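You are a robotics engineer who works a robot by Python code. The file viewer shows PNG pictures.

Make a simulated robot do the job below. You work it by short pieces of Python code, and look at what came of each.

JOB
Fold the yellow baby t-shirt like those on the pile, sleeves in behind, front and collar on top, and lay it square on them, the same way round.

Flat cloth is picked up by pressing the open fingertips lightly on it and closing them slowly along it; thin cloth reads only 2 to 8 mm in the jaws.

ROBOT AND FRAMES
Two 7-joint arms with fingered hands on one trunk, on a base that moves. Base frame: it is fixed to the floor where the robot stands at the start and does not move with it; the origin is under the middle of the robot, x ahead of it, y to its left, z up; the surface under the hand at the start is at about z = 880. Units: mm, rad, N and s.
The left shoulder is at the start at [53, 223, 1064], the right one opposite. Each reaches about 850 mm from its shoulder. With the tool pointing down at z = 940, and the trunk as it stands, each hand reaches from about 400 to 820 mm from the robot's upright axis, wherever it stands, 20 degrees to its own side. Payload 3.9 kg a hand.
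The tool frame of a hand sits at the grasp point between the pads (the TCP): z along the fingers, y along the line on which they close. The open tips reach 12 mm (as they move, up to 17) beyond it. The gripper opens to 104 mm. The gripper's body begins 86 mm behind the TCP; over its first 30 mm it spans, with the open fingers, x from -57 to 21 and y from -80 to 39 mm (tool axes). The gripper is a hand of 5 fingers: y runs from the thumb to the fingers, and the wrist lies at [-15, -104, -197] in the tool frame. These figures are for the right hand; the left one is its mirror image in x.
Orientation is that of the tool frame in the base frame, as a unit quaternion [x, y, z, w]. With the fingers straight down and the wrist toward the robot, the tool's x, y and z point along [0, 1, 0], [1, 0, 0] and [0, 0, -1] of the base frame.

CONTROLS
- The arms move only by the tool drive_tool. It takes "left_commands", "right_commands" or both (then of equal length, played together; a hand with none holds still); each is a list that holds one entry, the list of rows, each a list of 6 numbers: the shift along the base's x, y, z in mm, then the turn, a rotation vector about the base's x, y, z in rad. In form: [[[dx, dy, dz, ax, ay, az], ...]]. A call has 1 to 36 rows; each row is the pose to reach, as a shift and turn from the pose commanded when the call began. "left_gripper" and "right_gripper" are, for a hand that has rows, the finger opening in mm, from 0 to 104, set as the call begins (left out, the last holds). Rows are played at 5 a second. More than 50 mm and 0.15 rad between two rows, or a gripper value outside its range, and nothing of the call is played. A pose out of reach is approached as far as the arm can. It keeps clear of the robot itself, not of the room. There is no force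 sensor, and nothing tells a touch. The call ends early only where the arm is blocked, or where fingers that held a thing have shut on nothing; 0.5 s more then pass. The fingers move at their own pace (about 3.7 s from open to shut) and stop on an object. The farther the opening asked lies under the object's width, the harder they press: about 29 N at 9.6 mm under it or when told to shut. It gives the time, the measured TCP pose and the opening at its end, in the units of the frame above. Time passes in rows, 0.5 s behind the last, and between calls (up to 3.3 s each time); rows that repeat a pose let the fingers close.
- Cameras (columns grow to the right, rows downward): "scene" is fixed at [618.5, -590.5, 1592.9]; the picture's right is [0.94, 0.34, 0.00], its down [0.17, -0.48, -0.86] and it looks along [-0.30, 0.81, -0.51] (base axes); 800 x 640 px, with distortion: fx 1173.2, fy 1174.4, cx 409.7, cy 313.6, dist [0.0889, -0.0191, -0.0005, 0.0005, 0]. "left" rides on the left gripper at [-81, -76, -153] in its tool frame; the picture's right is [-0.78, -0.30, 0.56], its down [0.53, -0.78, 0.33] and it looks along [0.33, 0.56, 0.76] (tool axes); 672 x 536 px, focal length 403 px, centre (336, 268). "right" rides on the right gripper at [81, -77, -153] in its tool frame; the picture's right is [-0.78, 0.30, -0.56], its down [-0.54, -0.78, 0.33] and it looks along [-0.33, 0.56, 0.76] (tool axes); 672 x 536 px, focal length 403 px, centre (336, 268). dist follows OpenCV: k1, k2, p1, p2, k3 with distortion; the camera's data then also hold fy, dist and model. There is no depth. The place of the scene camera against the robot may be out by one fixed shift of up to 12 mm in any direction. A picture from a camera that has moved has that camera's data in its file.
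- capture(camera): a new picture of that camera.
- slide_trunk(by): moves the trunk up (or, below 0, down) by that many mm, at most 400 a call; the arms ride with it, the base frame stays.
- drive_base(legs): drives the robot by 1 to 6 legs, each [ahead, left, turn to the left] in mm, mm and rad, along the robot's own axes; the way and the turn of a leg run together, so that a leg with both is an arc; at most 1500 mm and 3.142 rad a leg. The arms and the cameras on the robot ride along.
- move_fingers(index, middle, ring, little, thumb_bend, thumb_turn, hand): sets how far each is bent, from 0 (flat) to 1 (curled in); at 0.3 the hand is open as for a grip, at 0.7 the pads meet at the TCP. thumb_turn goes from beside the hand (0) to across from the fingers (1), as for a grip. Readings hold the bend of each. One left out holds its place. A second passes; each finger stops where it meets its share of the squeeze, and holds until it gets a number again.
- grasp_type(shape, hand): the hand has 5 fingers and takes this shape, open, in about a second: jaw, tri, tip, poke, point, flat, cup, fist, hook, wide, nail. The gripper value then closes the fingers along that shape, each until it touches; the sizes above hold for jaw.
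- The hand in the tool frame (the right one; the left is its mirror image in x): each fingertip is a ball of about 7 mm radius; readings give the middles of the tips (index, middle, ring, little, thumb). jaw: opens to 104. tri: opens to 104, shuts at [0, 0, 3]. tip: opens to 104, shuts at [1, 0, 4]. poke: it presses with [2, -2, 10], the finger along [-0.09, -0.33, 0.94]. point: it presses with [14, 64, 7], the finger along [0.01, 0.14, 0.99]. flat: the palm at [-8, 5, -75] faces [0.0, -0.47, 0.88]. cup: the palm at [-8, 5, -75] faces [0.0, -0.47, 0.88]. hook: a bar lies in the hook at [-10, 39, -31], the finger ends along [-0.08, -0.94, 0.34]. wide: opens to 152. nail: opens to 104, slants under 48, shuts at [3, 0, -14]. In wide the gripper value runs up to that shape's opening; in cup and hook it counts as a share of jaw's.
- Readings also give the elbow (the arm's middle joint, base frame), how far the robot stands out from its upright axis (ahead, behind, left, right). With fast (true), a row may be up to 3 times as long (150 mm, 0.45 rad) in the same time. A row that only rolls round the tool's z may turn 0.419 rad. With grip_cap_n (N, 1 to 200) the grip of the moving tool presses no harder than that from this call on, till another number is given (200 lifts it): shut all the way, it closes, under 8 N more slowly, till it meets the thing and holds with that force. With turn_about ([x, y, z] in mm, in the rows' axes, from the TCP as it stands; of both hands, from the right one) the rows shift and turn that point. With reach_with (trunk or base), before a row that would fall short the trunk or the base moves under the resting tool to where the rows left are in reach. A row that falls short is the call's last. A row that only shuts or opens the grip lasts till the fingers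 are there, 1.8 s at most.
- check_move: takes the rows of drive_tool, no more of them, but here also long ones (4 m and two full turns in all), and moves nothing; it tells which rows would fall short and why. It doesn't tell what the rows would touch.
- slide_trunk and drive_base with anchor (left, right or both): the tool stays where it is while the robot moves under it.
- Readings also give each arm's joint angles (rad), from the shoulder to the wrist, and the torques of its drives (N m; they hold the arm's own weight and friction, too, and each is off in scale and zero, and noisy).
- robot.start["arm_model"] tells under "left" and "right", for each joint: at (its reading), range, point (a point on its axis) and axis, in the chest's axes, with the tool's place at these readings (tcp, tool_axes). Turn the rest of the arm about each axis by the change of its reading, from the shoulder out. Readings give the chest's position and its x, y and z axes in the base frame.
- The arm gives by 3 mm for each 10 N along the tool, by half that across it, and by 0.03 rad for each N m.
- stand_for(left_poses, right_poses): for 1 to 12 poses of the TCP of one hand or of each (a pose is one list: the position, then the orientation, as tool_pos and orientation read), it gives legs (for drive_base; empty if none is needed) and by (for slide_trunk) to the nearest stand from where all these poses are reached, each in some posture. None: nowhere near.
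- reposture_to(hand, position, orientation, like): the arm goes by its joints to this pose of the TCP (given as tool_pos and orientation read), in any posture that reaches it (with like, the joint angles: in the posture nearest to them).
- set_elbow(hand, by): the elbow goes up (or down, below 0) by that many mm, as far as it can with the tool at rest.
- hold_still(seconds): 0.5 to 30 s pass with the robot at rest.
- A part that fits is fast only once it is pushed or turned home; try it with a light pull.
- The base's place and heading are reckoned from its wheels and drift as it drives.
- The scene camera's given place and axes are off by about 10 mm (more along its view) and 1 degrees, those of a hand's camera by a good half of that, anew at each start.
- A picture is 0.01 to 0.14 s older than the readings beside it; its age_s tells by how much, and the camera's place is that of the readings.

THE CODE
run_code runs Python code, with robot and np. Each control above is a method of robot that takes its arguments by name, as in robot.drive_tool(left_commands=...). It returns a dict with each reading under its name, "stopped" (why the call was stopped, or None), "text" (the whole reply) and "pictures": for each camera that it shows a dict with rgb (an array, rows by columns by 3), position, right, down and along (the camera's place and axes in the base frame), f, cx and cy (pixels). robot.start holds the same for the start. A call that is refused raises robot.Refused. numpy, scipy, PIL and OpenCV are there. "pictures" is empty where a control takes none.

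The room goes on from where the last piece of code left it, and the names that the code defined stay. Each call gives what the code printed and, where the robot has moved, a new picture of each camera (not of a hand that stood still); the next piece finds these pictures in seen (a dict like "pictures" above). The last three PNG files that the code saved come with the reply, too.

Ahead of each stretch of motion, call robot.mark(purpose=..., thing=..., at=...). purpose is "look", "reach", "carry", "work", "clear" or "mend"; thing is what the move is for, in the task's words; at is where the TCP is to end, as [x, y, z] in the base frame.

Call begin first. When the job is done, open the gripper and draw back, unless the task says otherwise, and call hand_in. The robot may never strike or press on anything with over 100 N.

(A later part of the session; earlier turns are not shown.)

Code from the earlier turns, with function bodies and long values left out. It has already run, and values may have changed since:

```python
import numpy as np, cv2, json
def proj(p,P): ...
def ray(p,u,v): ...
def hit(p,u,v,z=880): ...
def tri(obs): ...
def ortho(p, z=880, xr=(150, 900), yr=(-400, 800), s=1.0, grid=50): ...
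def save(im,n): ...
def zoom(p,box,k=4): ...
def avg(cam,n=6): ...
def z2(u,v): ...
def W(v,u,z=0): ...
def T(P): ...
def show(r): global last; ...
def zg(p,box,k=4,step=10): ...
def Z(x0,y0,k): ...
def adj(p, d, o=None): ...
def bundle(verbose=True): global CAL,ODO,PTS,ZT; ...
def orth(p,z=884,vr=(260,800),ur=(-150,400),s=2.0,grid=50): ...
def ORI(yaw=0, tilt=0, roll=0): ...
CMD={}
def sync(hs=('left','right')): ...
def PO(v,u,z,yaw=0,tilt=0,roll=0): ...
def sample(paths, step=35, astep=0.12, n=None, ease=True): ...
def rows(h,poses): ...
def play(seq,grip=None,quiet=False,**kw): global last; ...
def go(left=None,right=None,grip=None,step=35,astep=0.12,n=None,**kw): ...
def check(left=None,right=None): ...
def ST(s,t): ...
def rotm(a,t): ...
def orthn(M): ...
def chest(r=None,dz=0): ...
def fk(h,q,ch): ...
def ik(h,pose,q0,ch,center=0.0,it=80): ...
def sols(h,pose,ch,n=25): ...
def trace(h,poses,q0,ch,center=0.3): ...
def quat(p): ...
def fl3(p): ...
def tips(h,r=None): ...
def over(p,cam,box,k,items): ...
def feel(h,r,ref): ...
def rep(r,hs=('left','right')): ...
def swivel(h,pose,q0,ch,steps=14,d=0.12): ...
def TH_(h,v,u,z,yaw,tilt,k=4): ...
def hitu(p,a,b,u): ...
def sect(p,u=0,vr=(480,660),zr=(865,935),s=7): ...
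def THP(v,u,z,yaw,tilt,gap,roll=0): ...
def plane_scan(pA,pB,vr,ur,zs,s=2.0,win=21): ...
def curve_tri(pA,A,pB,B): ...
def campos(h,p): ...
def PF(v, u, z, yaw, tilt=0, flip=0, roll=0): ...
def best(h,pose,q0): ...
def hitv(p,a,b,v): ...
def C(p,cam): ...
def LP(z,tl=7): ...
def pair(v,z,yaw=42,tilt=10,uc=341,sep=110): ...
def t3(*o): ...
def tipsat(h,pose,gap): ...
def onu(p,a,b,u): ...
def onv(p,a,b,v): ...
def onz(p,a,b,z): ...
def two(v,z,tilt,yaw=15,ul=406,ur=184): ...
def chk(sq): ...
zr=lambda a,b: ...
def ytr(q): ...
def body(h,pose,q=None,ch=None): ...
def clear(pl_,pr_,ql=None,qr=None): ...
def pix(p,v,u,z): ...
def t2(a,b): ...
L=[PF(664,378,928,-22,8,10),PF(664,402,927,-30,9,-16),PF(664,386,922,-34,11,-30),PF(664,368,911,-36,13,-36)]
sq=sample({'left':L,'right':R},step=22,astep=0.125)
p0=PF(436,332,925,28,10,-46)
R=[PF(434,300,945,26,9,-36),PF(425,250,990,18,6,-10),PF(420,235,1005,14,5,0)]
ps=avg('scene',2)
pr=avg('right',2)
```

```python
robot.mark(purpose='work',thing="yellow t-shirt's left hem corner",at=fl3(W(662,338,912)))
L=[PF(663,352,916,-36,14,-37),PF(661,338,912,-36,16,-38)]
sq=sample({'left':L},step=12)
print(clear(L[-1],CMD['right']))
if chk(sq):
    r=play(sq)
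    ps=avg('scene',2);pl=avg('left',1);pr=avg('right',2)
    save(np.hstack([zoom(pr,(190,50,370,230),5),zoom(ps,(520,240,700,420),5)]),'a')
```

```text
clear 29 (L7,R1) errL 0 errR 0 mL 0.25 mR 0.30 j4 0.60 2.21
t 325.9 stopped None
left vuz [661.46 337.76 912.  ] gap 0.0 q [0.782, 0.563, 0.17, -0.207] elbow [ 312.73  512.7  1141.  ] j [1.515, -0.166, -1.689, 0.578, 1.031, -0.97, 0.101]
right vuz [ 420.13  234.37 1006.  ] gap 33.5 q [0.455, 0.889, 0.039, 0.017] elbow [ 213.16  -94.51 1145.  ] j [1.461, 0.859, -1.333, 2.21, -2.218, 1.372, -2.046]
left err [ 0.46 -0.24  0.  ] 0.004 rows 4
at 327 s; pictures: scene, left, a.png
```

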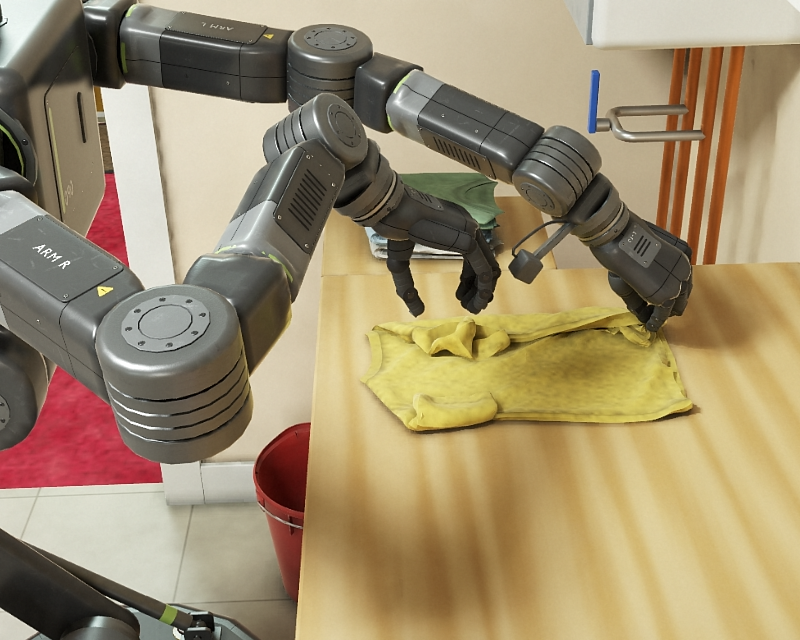

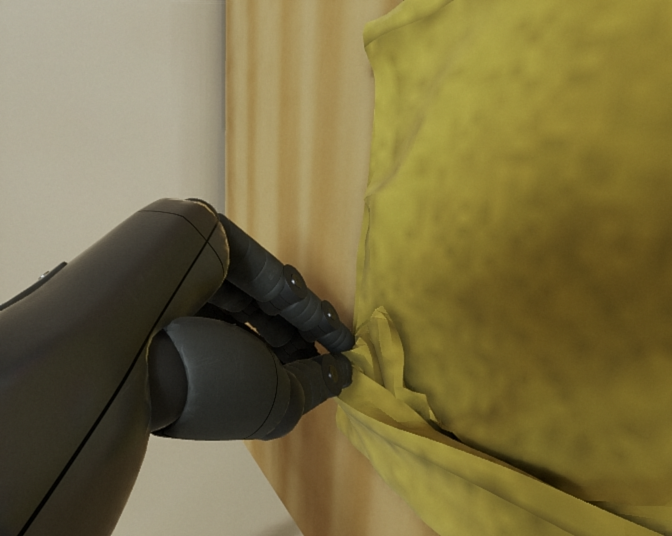

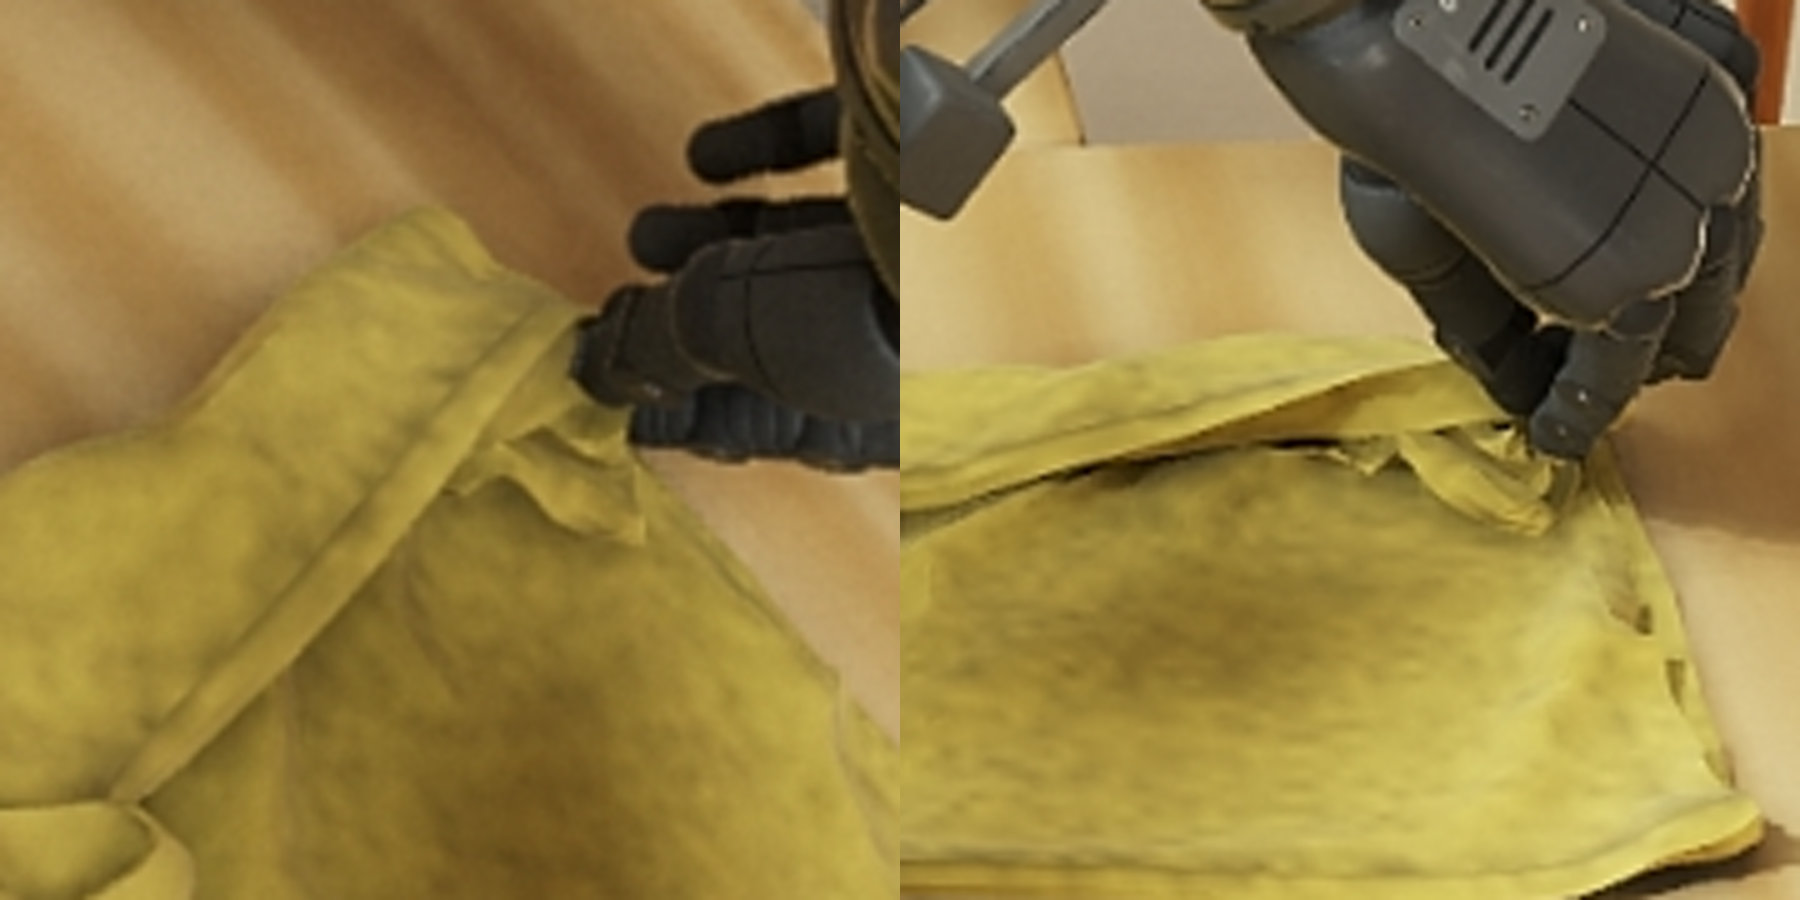

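```python
robot.mark(purpose='clear',thing="yellow t-shirt's left hem corner",at=fl3(W(660,335,950)))
ps_=[PF(663,335,911,-36,16,-38),PF(667,331,911,-36,16,-38),PF(670,328,913,-36,16,-38),PF(672,326,918,-36,16,-38)]
r=play({'left':ps_},{'left':30},quiet=True)
robot.mark(purpose='reach',thing="yellow t-shirt's left cuff and right hem corner",at=fl3(W(660,200,955)))
L=[PF(668,332,960,-36,15,-24),PF(600,400,1000,-45,12,-6),PO(480,400,985,-55,10)]
R=[PO(425,205,1005,13,5),PO(520,175,1000,12,6),PO(655,192,955,10,8)]
for a,b in zip(L,R): print(clear(a,b))
sq=sample({'left':L,'right':R},step=34)
if chk(sq):
    r=play(sq,{'left':34,'right':24})
    ps=avg('scene',2);pl=avg('left',2);pr=avg('right',2)
    save(np.hstack([orth(C(pl,'left'),890,(300,720),(160,460),2.2),orth(C(pr,'right'),887,(300,720),(160,460),2.2)]),'a')
    save(zoom(ps,(350,270,700,440),4),'b')
```

```text
clear 56 (L7,R1) errL 0 errR 0 mL 0.38 mR 0.31 j4 0.73 2.21
clear 126 (L7,R7) errL 0 errR 0 mL 0.86 mR 0.66 j4 1.33 1.86
clear 95 (L1,R7) errL 0 errR 0 mL 0.71 mR 0.55 j4 1.81 1.22
t 331.9 stopped None
left vuz [480.23 399.45 984.8 ] gap 33.2 q [0.877, 0.473, 0.04, 0.076] elbow [ 259.33  781.49 1135.  ] j [1.454, 0.695, -1.408, 1.803, 1.323, -0.848, 0.197]
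right vuz [655.44 191.74 956.1 ] gap 23.5 q [0.486, 0.871, 0.062, 0.034] elbow [ 273.92  -12.14 1122.  ] j [1.419, 0.543, -1.353, 1.225, -2.176, 0.937, -2.543]
left err [ 0.23 -0.55 -0.2 ] 0.003 rows 11
right err [ 0.44 -0.26  1.1 ] 0.002 rows 11
at 332 s; pictures: scene, right, left, a.png, b.png
```

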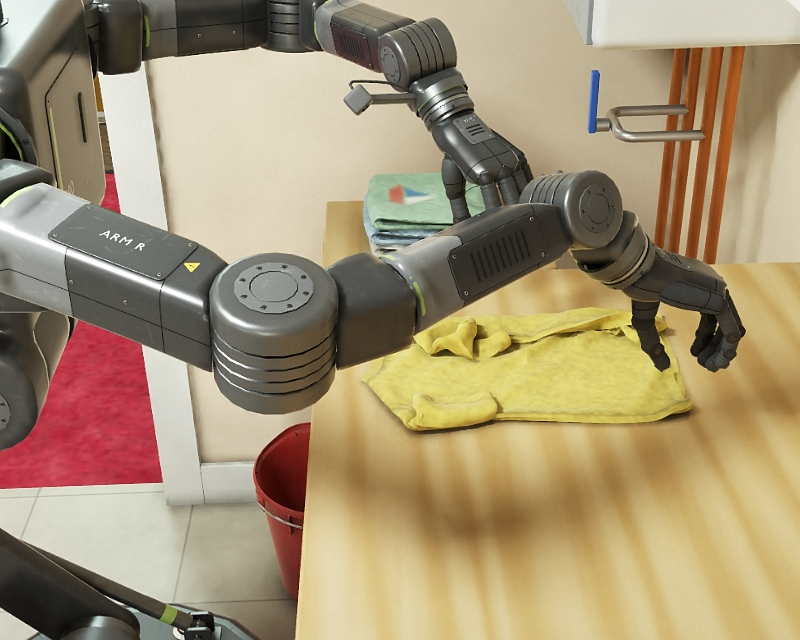

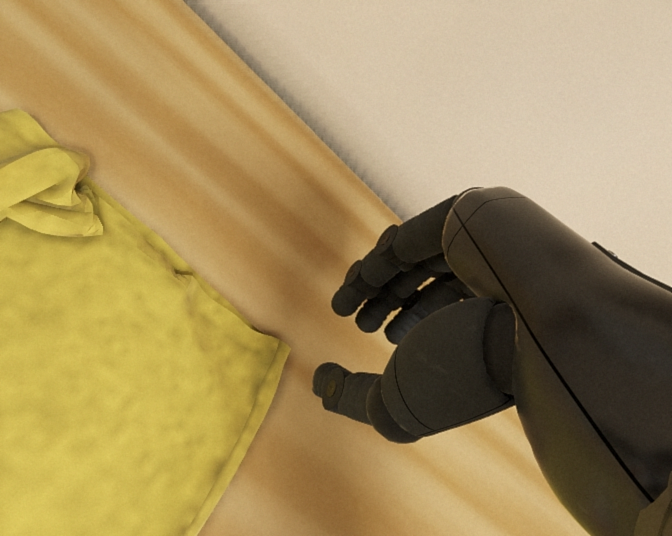

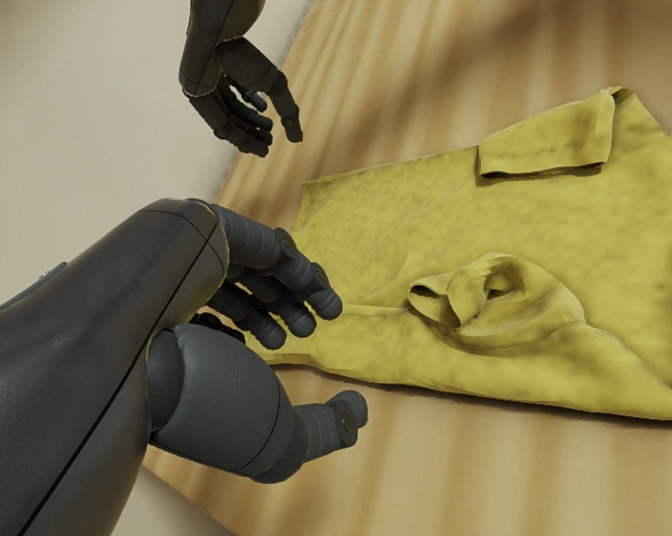

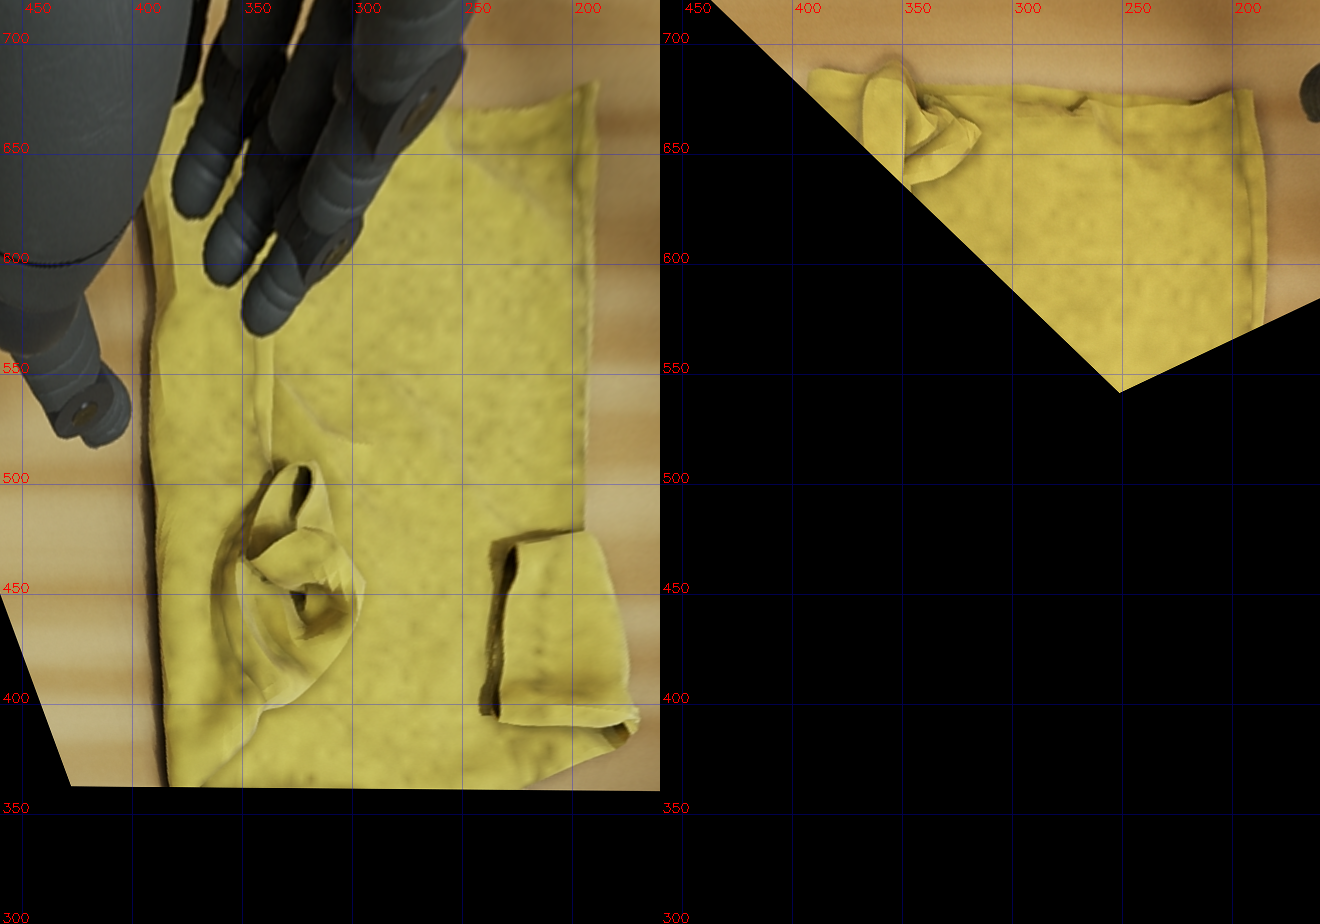

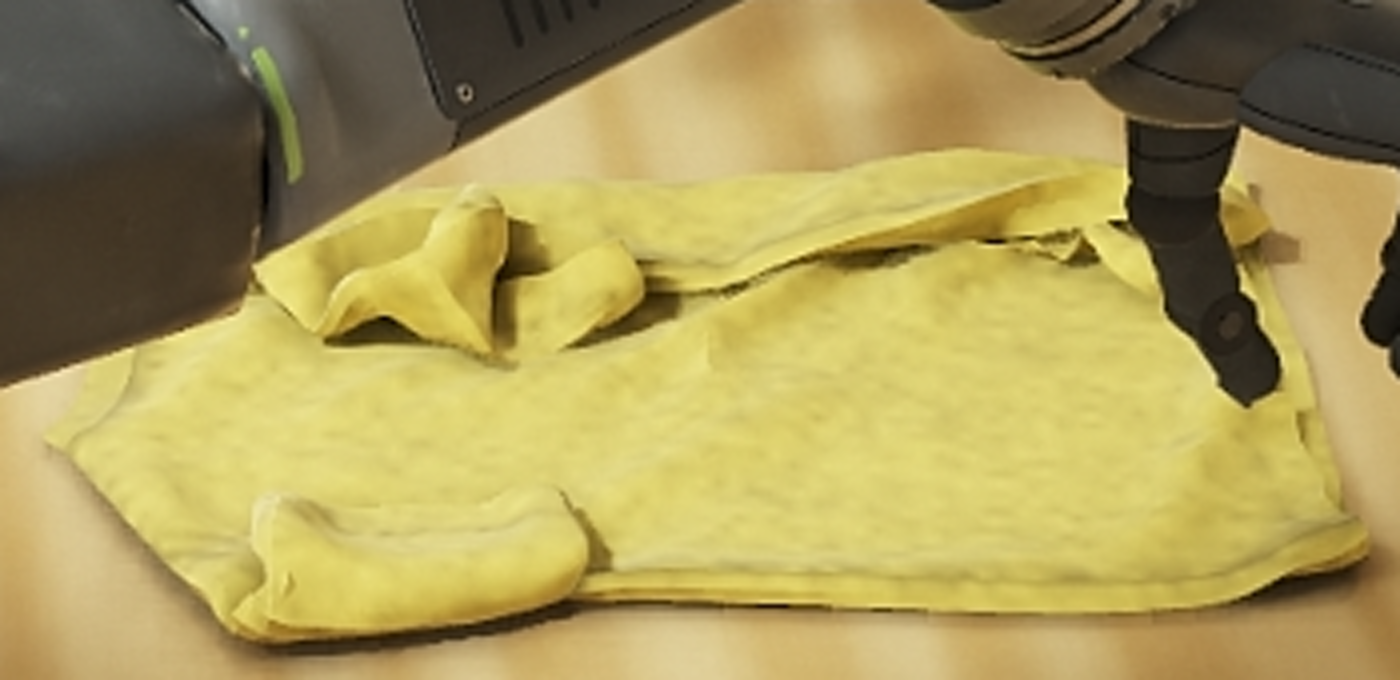

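```python
A=C(pl,'left');B=C(pr,'right');S=C(ps,'scene')
save(zoom(pl,(390,70,660,380),3),'a')
zz,sc=plane_scan(S,A,(370,530),(160,400),np.arange(878,925,0.5),s=2.0,win=21)
print('   ',(380,365,350,335,320,305,290,230,215,200,185))
for v_ in (390,405,420,435,450,465,480,495):
    print(v_,[ (float(zz[int((530-v_)*2),int((400-u_)*2)]) if sc[int((530-v_)*2),int((400-u_)*2)]>0.5 else None) for u_ in (380,365,350,335,320,305,290,230,215,200,185)])
zs=Z(350,270,4)
print('horn'); t3((S,*zs(478,190)),(A,459,325))
print('r cuff sh'); t3((S,*zs(270,495)),(A,607,161))
print('r cuff arm'); t3((S,*zs(555,487)),(A,480,175))
print('r hem corner'); t3((S,*zs(1368,535)),(B,290,348),(A,302,182))
save(zoom(pr,(0,90,330,420),3),'b')
```

```text
(380, 365, 350, 335, 320, 305, 290, 230, 215, 200, 185)
390 [None, 888.5, None, None, 892.5, 886.5, 886.0, 894.0, 899.0, 908.5, 899.0]
405 [None, None, None, 896.5, None, 886.0, 886.5, 909.0, 905.0, None, 912.0]
420 [None, 905.5, 888.5, 901.0, 886.5, None, 888.0, 891.5, 893.0, 888.5, 892.0]
435 [894.0, 881.5, 918.0, None, 916.0, 894.5, 887.0, 891.5, 893.5, 914.5, 902.0]
450 [903.0, None, 896.0, None, 917.0, 900.0, 910.0, 885.5, 894.5, 907.0, 891.0]
465 [911.0, None, None, None, 892.0, None, None, None, 899.0, 896.5, 891.5]
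480 [915.0, 898.0, None, None, None, 891.0, 888.5, 891.0, 886.5, 916.0, 924.5]
495 [None, 898.0, 917.5, 894.5, None, 882.0, 887.5, 886.5, 887.0, 892.0, 885.5]
horn
[457.9 354.9 912.3] [array([-1.7,  0.8]), array([-3.9, -0.3])]
r cuff sh
[393.2 236.1 893.4] [array([-1.8,  0.3]), array([-3.7,  0.5])]
r cuff arm
[469.4 231.6 896. ] [array([ 0., -0.]), array([ 0., -0.])]
r hem corner
[673.2 195.5 896.8] [array([0.2, 0.1]), array([-1. , -1.9]), array([ 0.8, -0.9])]
at 332 s; pictures: a.png, b.png
```

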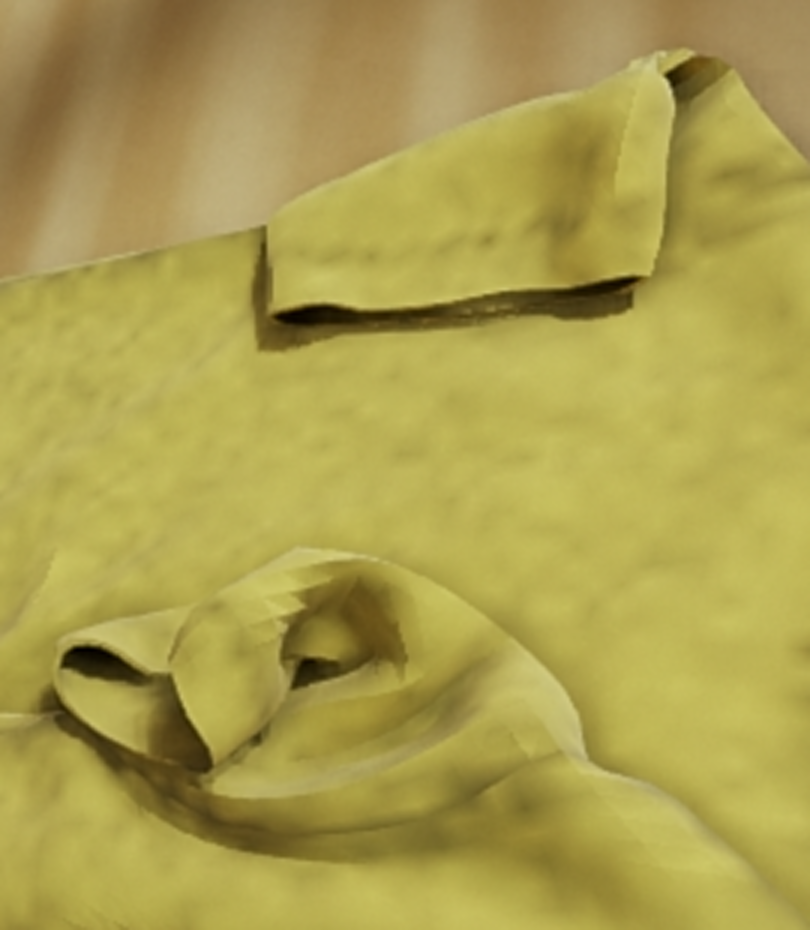

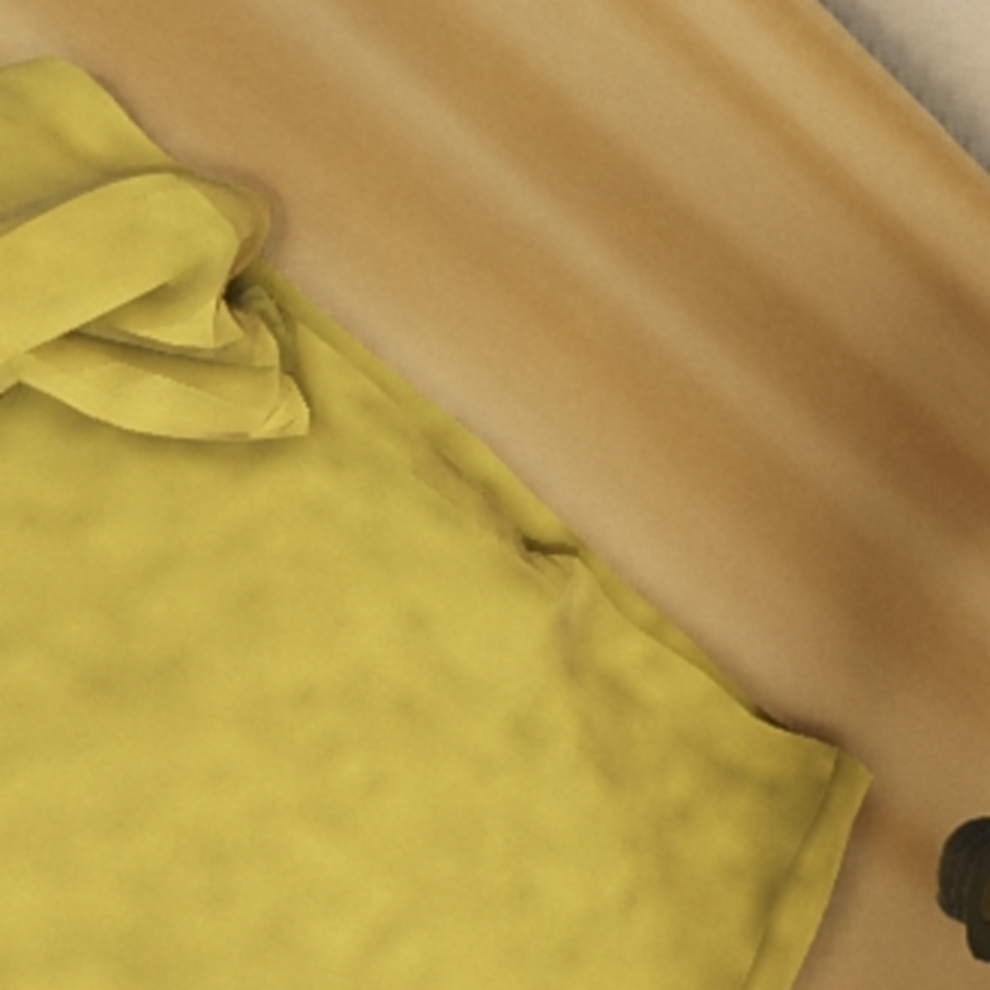

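```python
robot.mark(purpose='work',thing="yellow t-shirt's left sleeve, smoothed flat",at=fl3(W(466,235,915)))
L1=[THP(452,385,935,-68,14,62),THP(452,371,905,-72,15,62)]
L2=[THP(454,350,902.5,-72,15,62),THP(458,320,901,-72,15,62),THP(463,292,900,-72,15,62),THP(466,272,902,-72,15,62),THP(460,262,925,-72,15,62)]
print(clear(L2[-2],CMD['right']),clear(L2[-1],CMD['right']))
if chk({'left':L1+L2}):
    r=go(left=L1,grip={'left':62},step=22,quiet=True)
    r=go(left=L2,step=14)
    ps=avg('scene',2);pl=avg('left',2)
    save(orth(C(pl,'left'),890,(320,620),(160,420),3),'a')
    save(zoom(ps,(350,270,700,440),4),'b')
```

```text
clear 35 (L2,R7) errL 0 errR 0 mL 0.67 mR 0.55 j4 1.44 1.23 clear 22 (L2,R7) errL 0 errR 0 mL 0.66 mR 0.55 j4 1.47 1.23
t 336.2 stopped None
left vuz [471.6  226.05 938.1 ] gap 61.8 q [0.932, 0.337, 0.045, 0.124] elbow [ 308.59  651.04 1097.  ] j [1.36, 0.26, -1.452, 1.463, 1.395, -0.688, -0.093]
right vuz [655.45 191.2  955.9 ] gap 23.5 q [0.487, 0.871, 0.062, 0.034] elbow [ 272.99  -11.77 1123.  ] j [1.417, 0.543, -1.353, 1.223, -2.178, 0.935, -2.543]
left err [ 0.2  -0.86  0.11] 0.003 rows 11
at 336 s; pictures: scene, left, a.png, b.png
```

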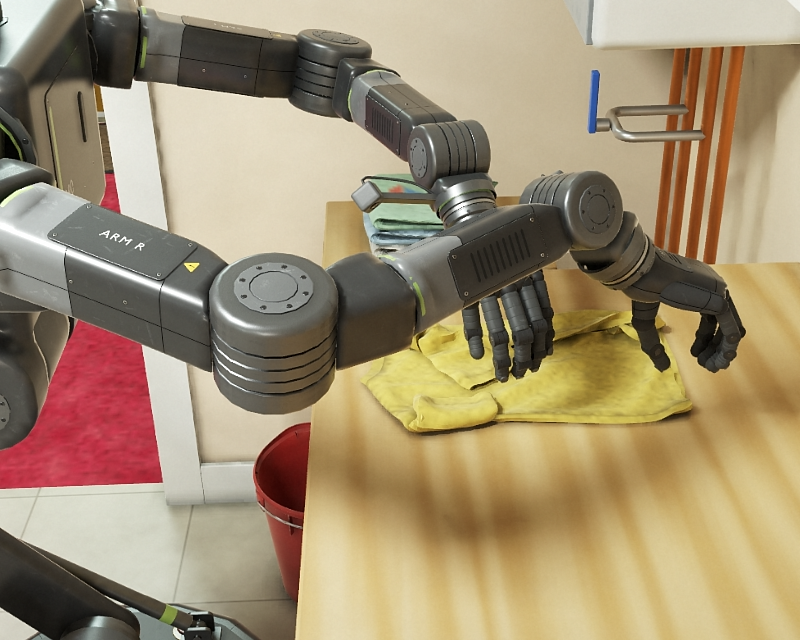

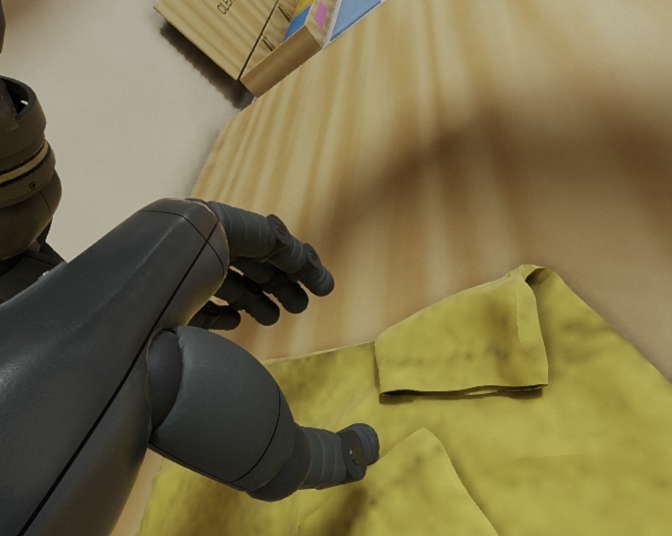

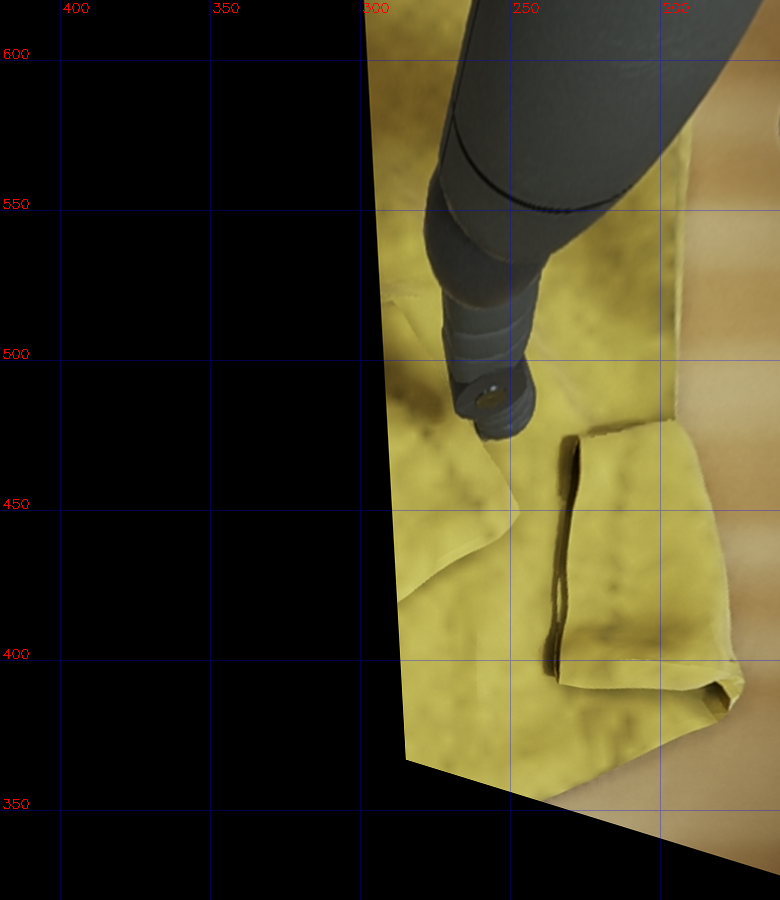

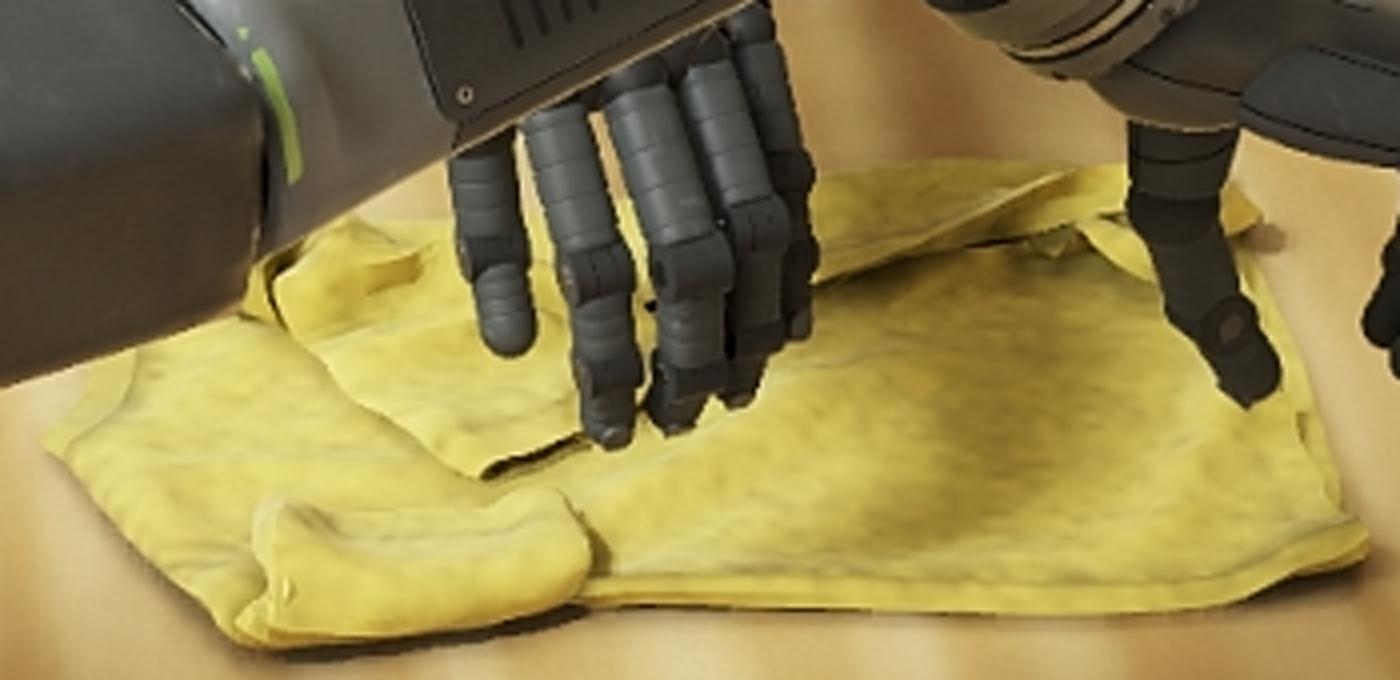

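```python
Lp=PO(424,208,892.8,-80,2); Rp=PO(655,196,891.5,20,2)
L=[PO(440,212,930,-78,6),PO(424,208,914,-80,2)];R=[PO(655,194,930,16,4),PO(655,196,912,20,2)]
for a,b in zip(L+[Lp],R+[Rp]): print(clear(a,b))
LL=[PF(426,226,925,-82,2),PF(430,262,942,-86,2),PF(434,298,928,-90,3),PF(436,314,910,-92,4)]
RR=[PF(657,206,920,20,2,2),PF(659,238,932,20,2,6),PF(661,270,922,20,2,10),PF(662,286,908,20,2,12)]
for a,b in zip(LL,RR): print(clear(a,b))
for h,p in (('left',Lp),('right',Rp)): print(h,np.array([T(x) for x in tipsat(h,p,22)]).round(0).tolist())
ok=chk({'left':L+[Lp]+LL,'right':R+[Rp]+RR}); print(ok)
```

```text
clear 40 (L5,R7) errL 0 errR 0 mL 0.57 mR 0.30 j4 1.43 1.11
clear 52 (L5,R7) errL 0 errR 0 mL 0.53 mR 0.14 j4 1.42 1.03
clear 52 (L5,R7) errL 0 errR 0 mL 0.52 mR 0.13 j4 1.40 1.01
clear 50 (L5,R7) errL 0 errR 0 mL 0.57 mR 0.17 j4 1.45 1.02
clear 44 (L5,R7) errL 0 errR 0 mL 0.66 mR 0.24 j4 1.49 0.99
clear 39 (L5,R7) errL 0 errR 0 mL 0.75 mR 0.29 j4 1.51 0.92
clear 36 (L5,R7) errL 0 errR 0 mL 0.79 mR 0.30 j4 1.50 0.86
left [[421.0, 189.0, 889.0], [438.0, 192.0, 889.0], [454.0, 194.0, 893.0], [469.0, 195.0, 906.0], [421.0, 227.0, 889.0]]
right [[670.0, 208.0, 888.0], [676.0, 192.0, 888.0], [682.0, 177.0, 892.0], [689.0, 164.0, 904.0], [637.0, 190.0, 888.0]]
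True
at 336 s; pictures: scene
```

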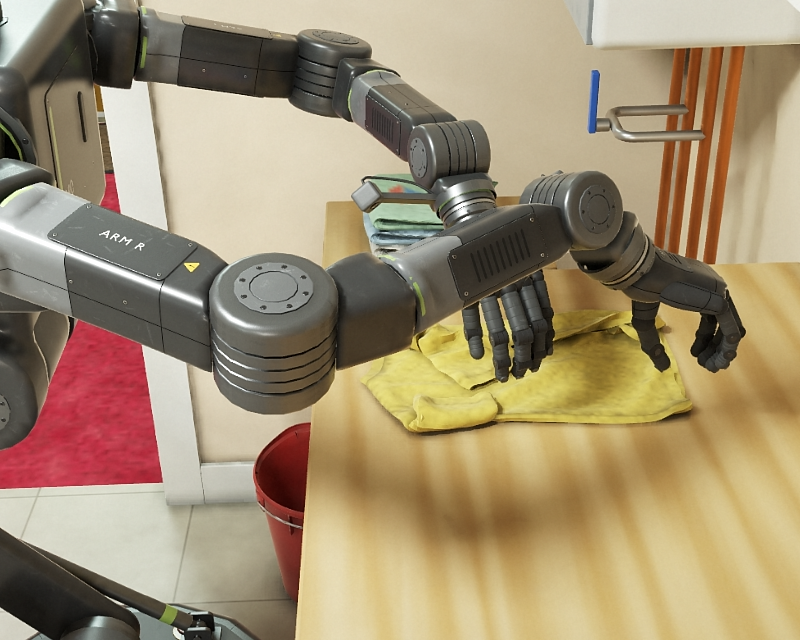

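```python
Lp=PO(423,209.5,892.8,-80,2); L[-1]=PO(423,209.5,914,-80,2)
robot.mark(purpose='reach',thing="yellow t-shirt's right sleeve and hem corner",at=fl3(Lp[0]))
r=go(left=L,right=R,grip={'left':23,'right':23},n=7,quiet=True); REF=r
print(r['left_finger_gap'],r['right_finger_gap'])
r=go(left=[Lp],right=[Rp],n=3); rep(r)
pl=avg('left',1);pr=avg('right',1)
save(np.hstack([zoom(pl,(260,250,460,450),4),zoom(pr,(212,250,412,450),4)]),'a')
```

```text
23.2 23.5
t 339.3 stopped None
left vuz [422.98 208.26 895.2 ] gap 23.8 q [0.962, 0.274, 0.006, 0.017] elbow [ 315.63  606.26 1103.  ] j [1.391, 0.124, -1.548, 1.403, 1.438, -0.852, -0.131]
right vuz [654.43 195.69 893.6 ] gap 23.8 q [0.41, 0.912, 0.014, 0.007] elbow [ 281.68   12.75 1102.  ] j [1.358, 0.457, -1.356, 1.005, -1.955, 0.867, -2.922]
left err [-0.02 -1.24  2.4 ] 0.003 rows 3
right err [-0.57 -0.31  2.1 ] 0.004 rows 3
left z 895.2 cmd 892.8 F [0.03 0.22 3.76] dt [-2.15  0.36 -1.3  -0.22 -0.08 -0.37 -0.08] gap 23.8 tips [[-6.2, 19.0, 3.7], [11.0, 17.4, 3.6], [-0.2, -19.3, 2.7]]
right z 893.6 cmd 891.5 F [ 0.86 -0.55  2.42] dt [-1.9  -0.51 -0.73 -0.35  0.24  0.34 -0.1 ] gap 23.8 tips [[6.1, 19.3, 4.4], [-11.5, 18.4, 4.3], [1.4, -20.5, 3.5]]
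at 339 s; pictures: scene, right, left, a.png
```

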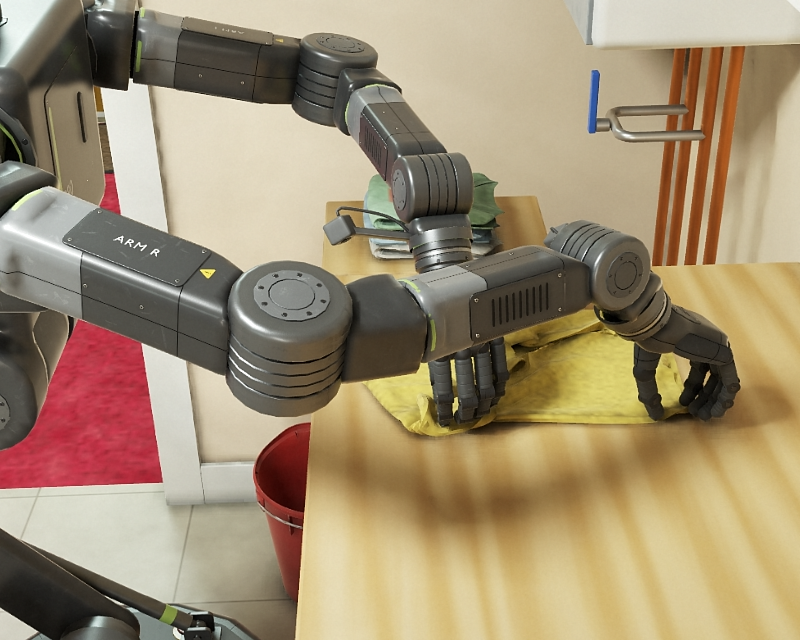

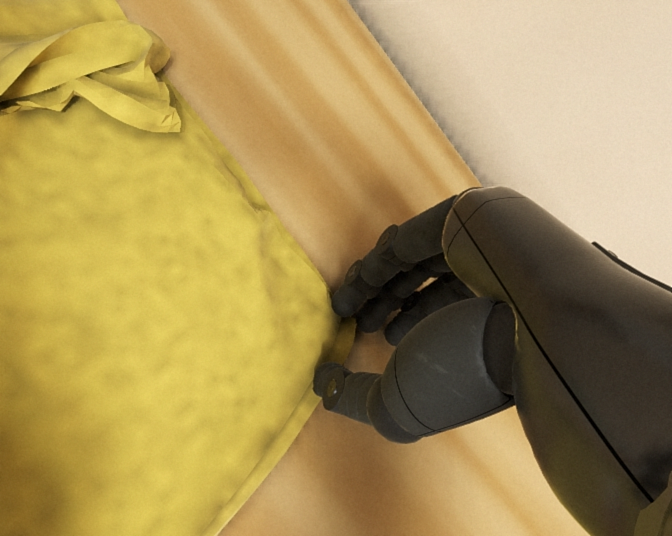

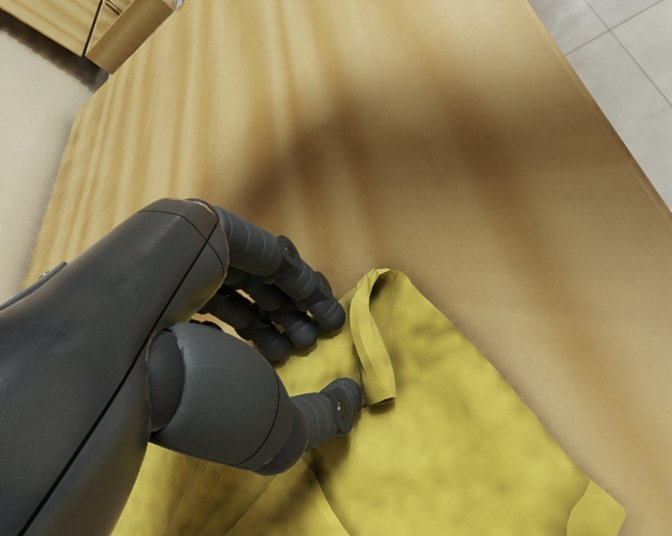

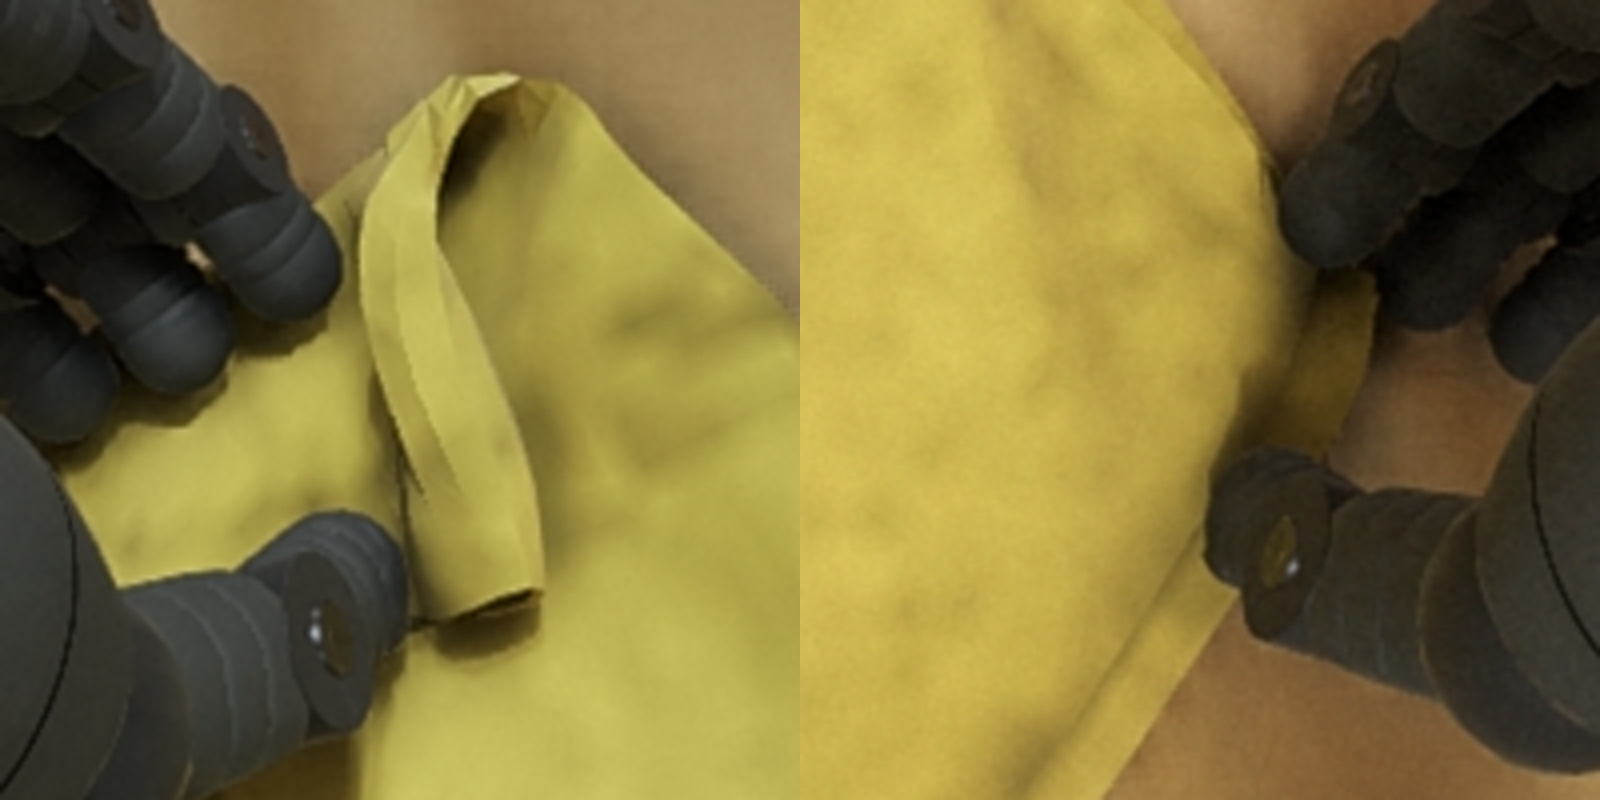

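```python
r=play({'left':[Lp]*6,'right':[Rp]*6},{'left':0,'right':0},quiet=True)
print(r['left_fingertips'],r['right_fingertips'],r['left_finger_gap'],r['right_finger_gap'])
robot.mark(purpose='work',thing="yellow t-shirt's right side, folded in",at=fl3(W(436,314,910)))
r=go(left=LL[:1],right=RR[:1],n=3)
pl=avg('left',1);pr=avg('right',1)
save(np.hstack([zoom(pl,(260,270,460,470),3),zoom(pr,(212,270,412,470),3)]),'a')
```

```text
[[-7.6, 3.2, 4.0], [11.1, 3.5, 4.2], [27.4, 0.0, 1.6], [42.9, 1.7, -12.6], [1.1, -8.4, 2.9]] [[2.3, 5.4, 4.9], [-10.8, -3.2, 2.2], [-26.7, -0.6, -0.1], [-42.6, 2.1, -12.9], [-2.2, -6.6, 2.4]] 0.0 0.0
t 342.9 stopped None
left vuz [425.79 224.8  925.3 ] gap 0.0 q [0.966, 0.258, 0.005, 0.017] elbow [ 316.44  622.08 1116.  ] j [1.429, 0.171, -1.501, 1.447, 1.503, -0.913, -0.187]
right vuz [657.13 205.17 921.  ] gap 0.0 q [0.41, 0.912, 0.004, 0.019] elbow [ 287.42   19.08 1118.  ] j [1.412, 0.438, -1.368, 1.021, -1.974, 0.93, -2.887]
left err [-0.21 -1.2   0.3 ] 0.004 rows 3
right err [ 0.13 -0.83  1.  ] 0.003 rows 3
at 343 s; pictures: scene, right, left, a.png
```

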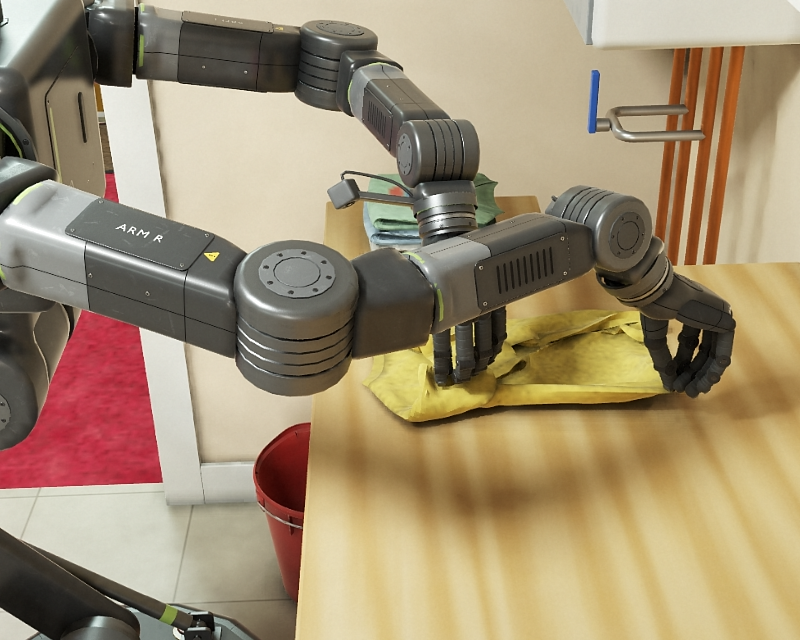

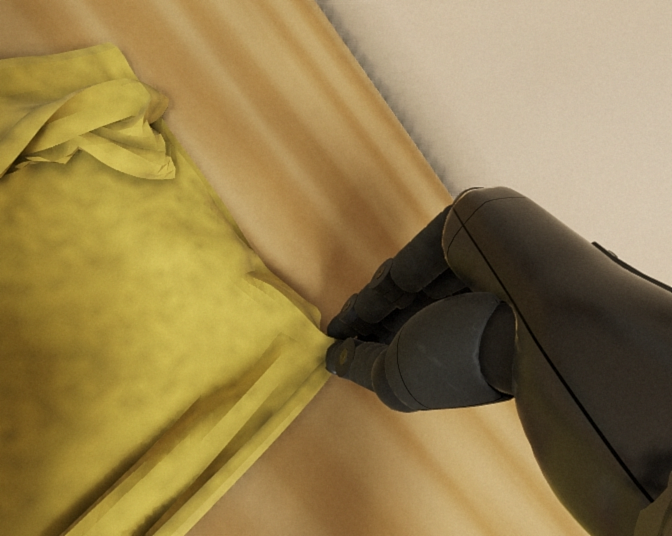

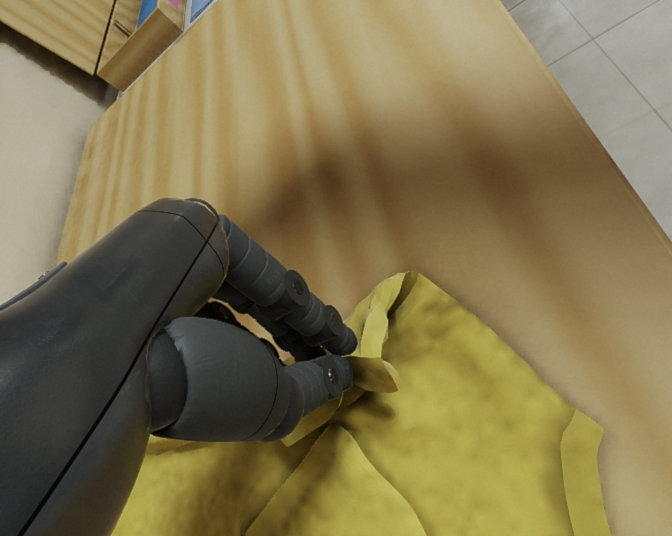

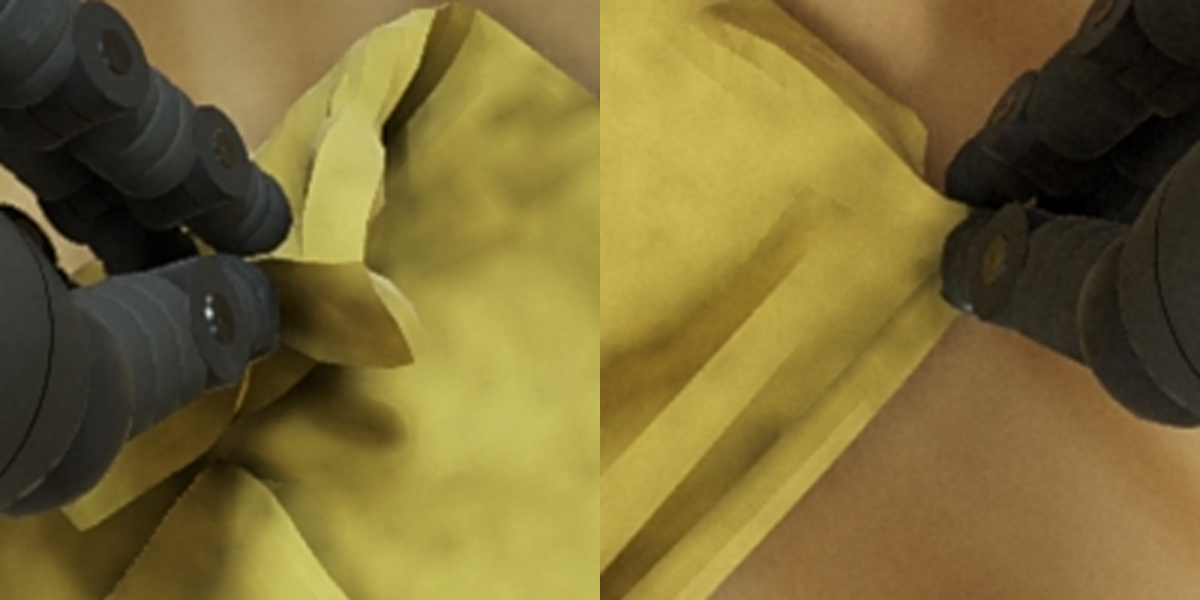

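```python
LL2=[PF(429,260,942,-86,2),PF(433,293,930,-90,3),PF(435,310,913,-92,4)]
RR2=[PF(653,238,934,20,2,6),PF(654,270,924,20,2,11),PF(655,286,911,20,2,14)]
sq=sample({'left':LL2,'right':RR2},step=18)
if chk(sq):
    r=play(sq)
    ps=avg('scene',2);pl=avg('left',2);pr=avg('right',2)
    save(np.hstack([orth(C(ps,'scene'),887,(300,720),(160,460),2.2),orth(C(pl,'left'),887,(300,720),(160,460),2.2)]),'a')
    save(zoom(ps,(350,270,700,440),4),'b')
```

```text
t 344.9 stopped None
left vuz [435.63 309.56 912.7 ] gap 0.0 q [0.984, 0.173, 0.006, 0.032] elbow [ 299.61  687.98 1097.  ] j [1.354, 0.377, -1.424, 1.492, 1.707, -0.986, -0.606]
right vuz [654.94 285.68 911.5 ] gap 0.0 q [0.403, 0.908, -0.069, 0.093] elbow [ 311.98   99.71 1128.  ] j [1.47, 0.183, -1.497, 0.908, -2.147, 1.044, -2.735]
left err [ 0.63 -0.44 -0.3 ] 0.006 rows 7
right err [-0.06 -0.32  0.5 ] 0.005 rows 7
at 345 s; pictures: scene, right, left, a.png, b.png
```

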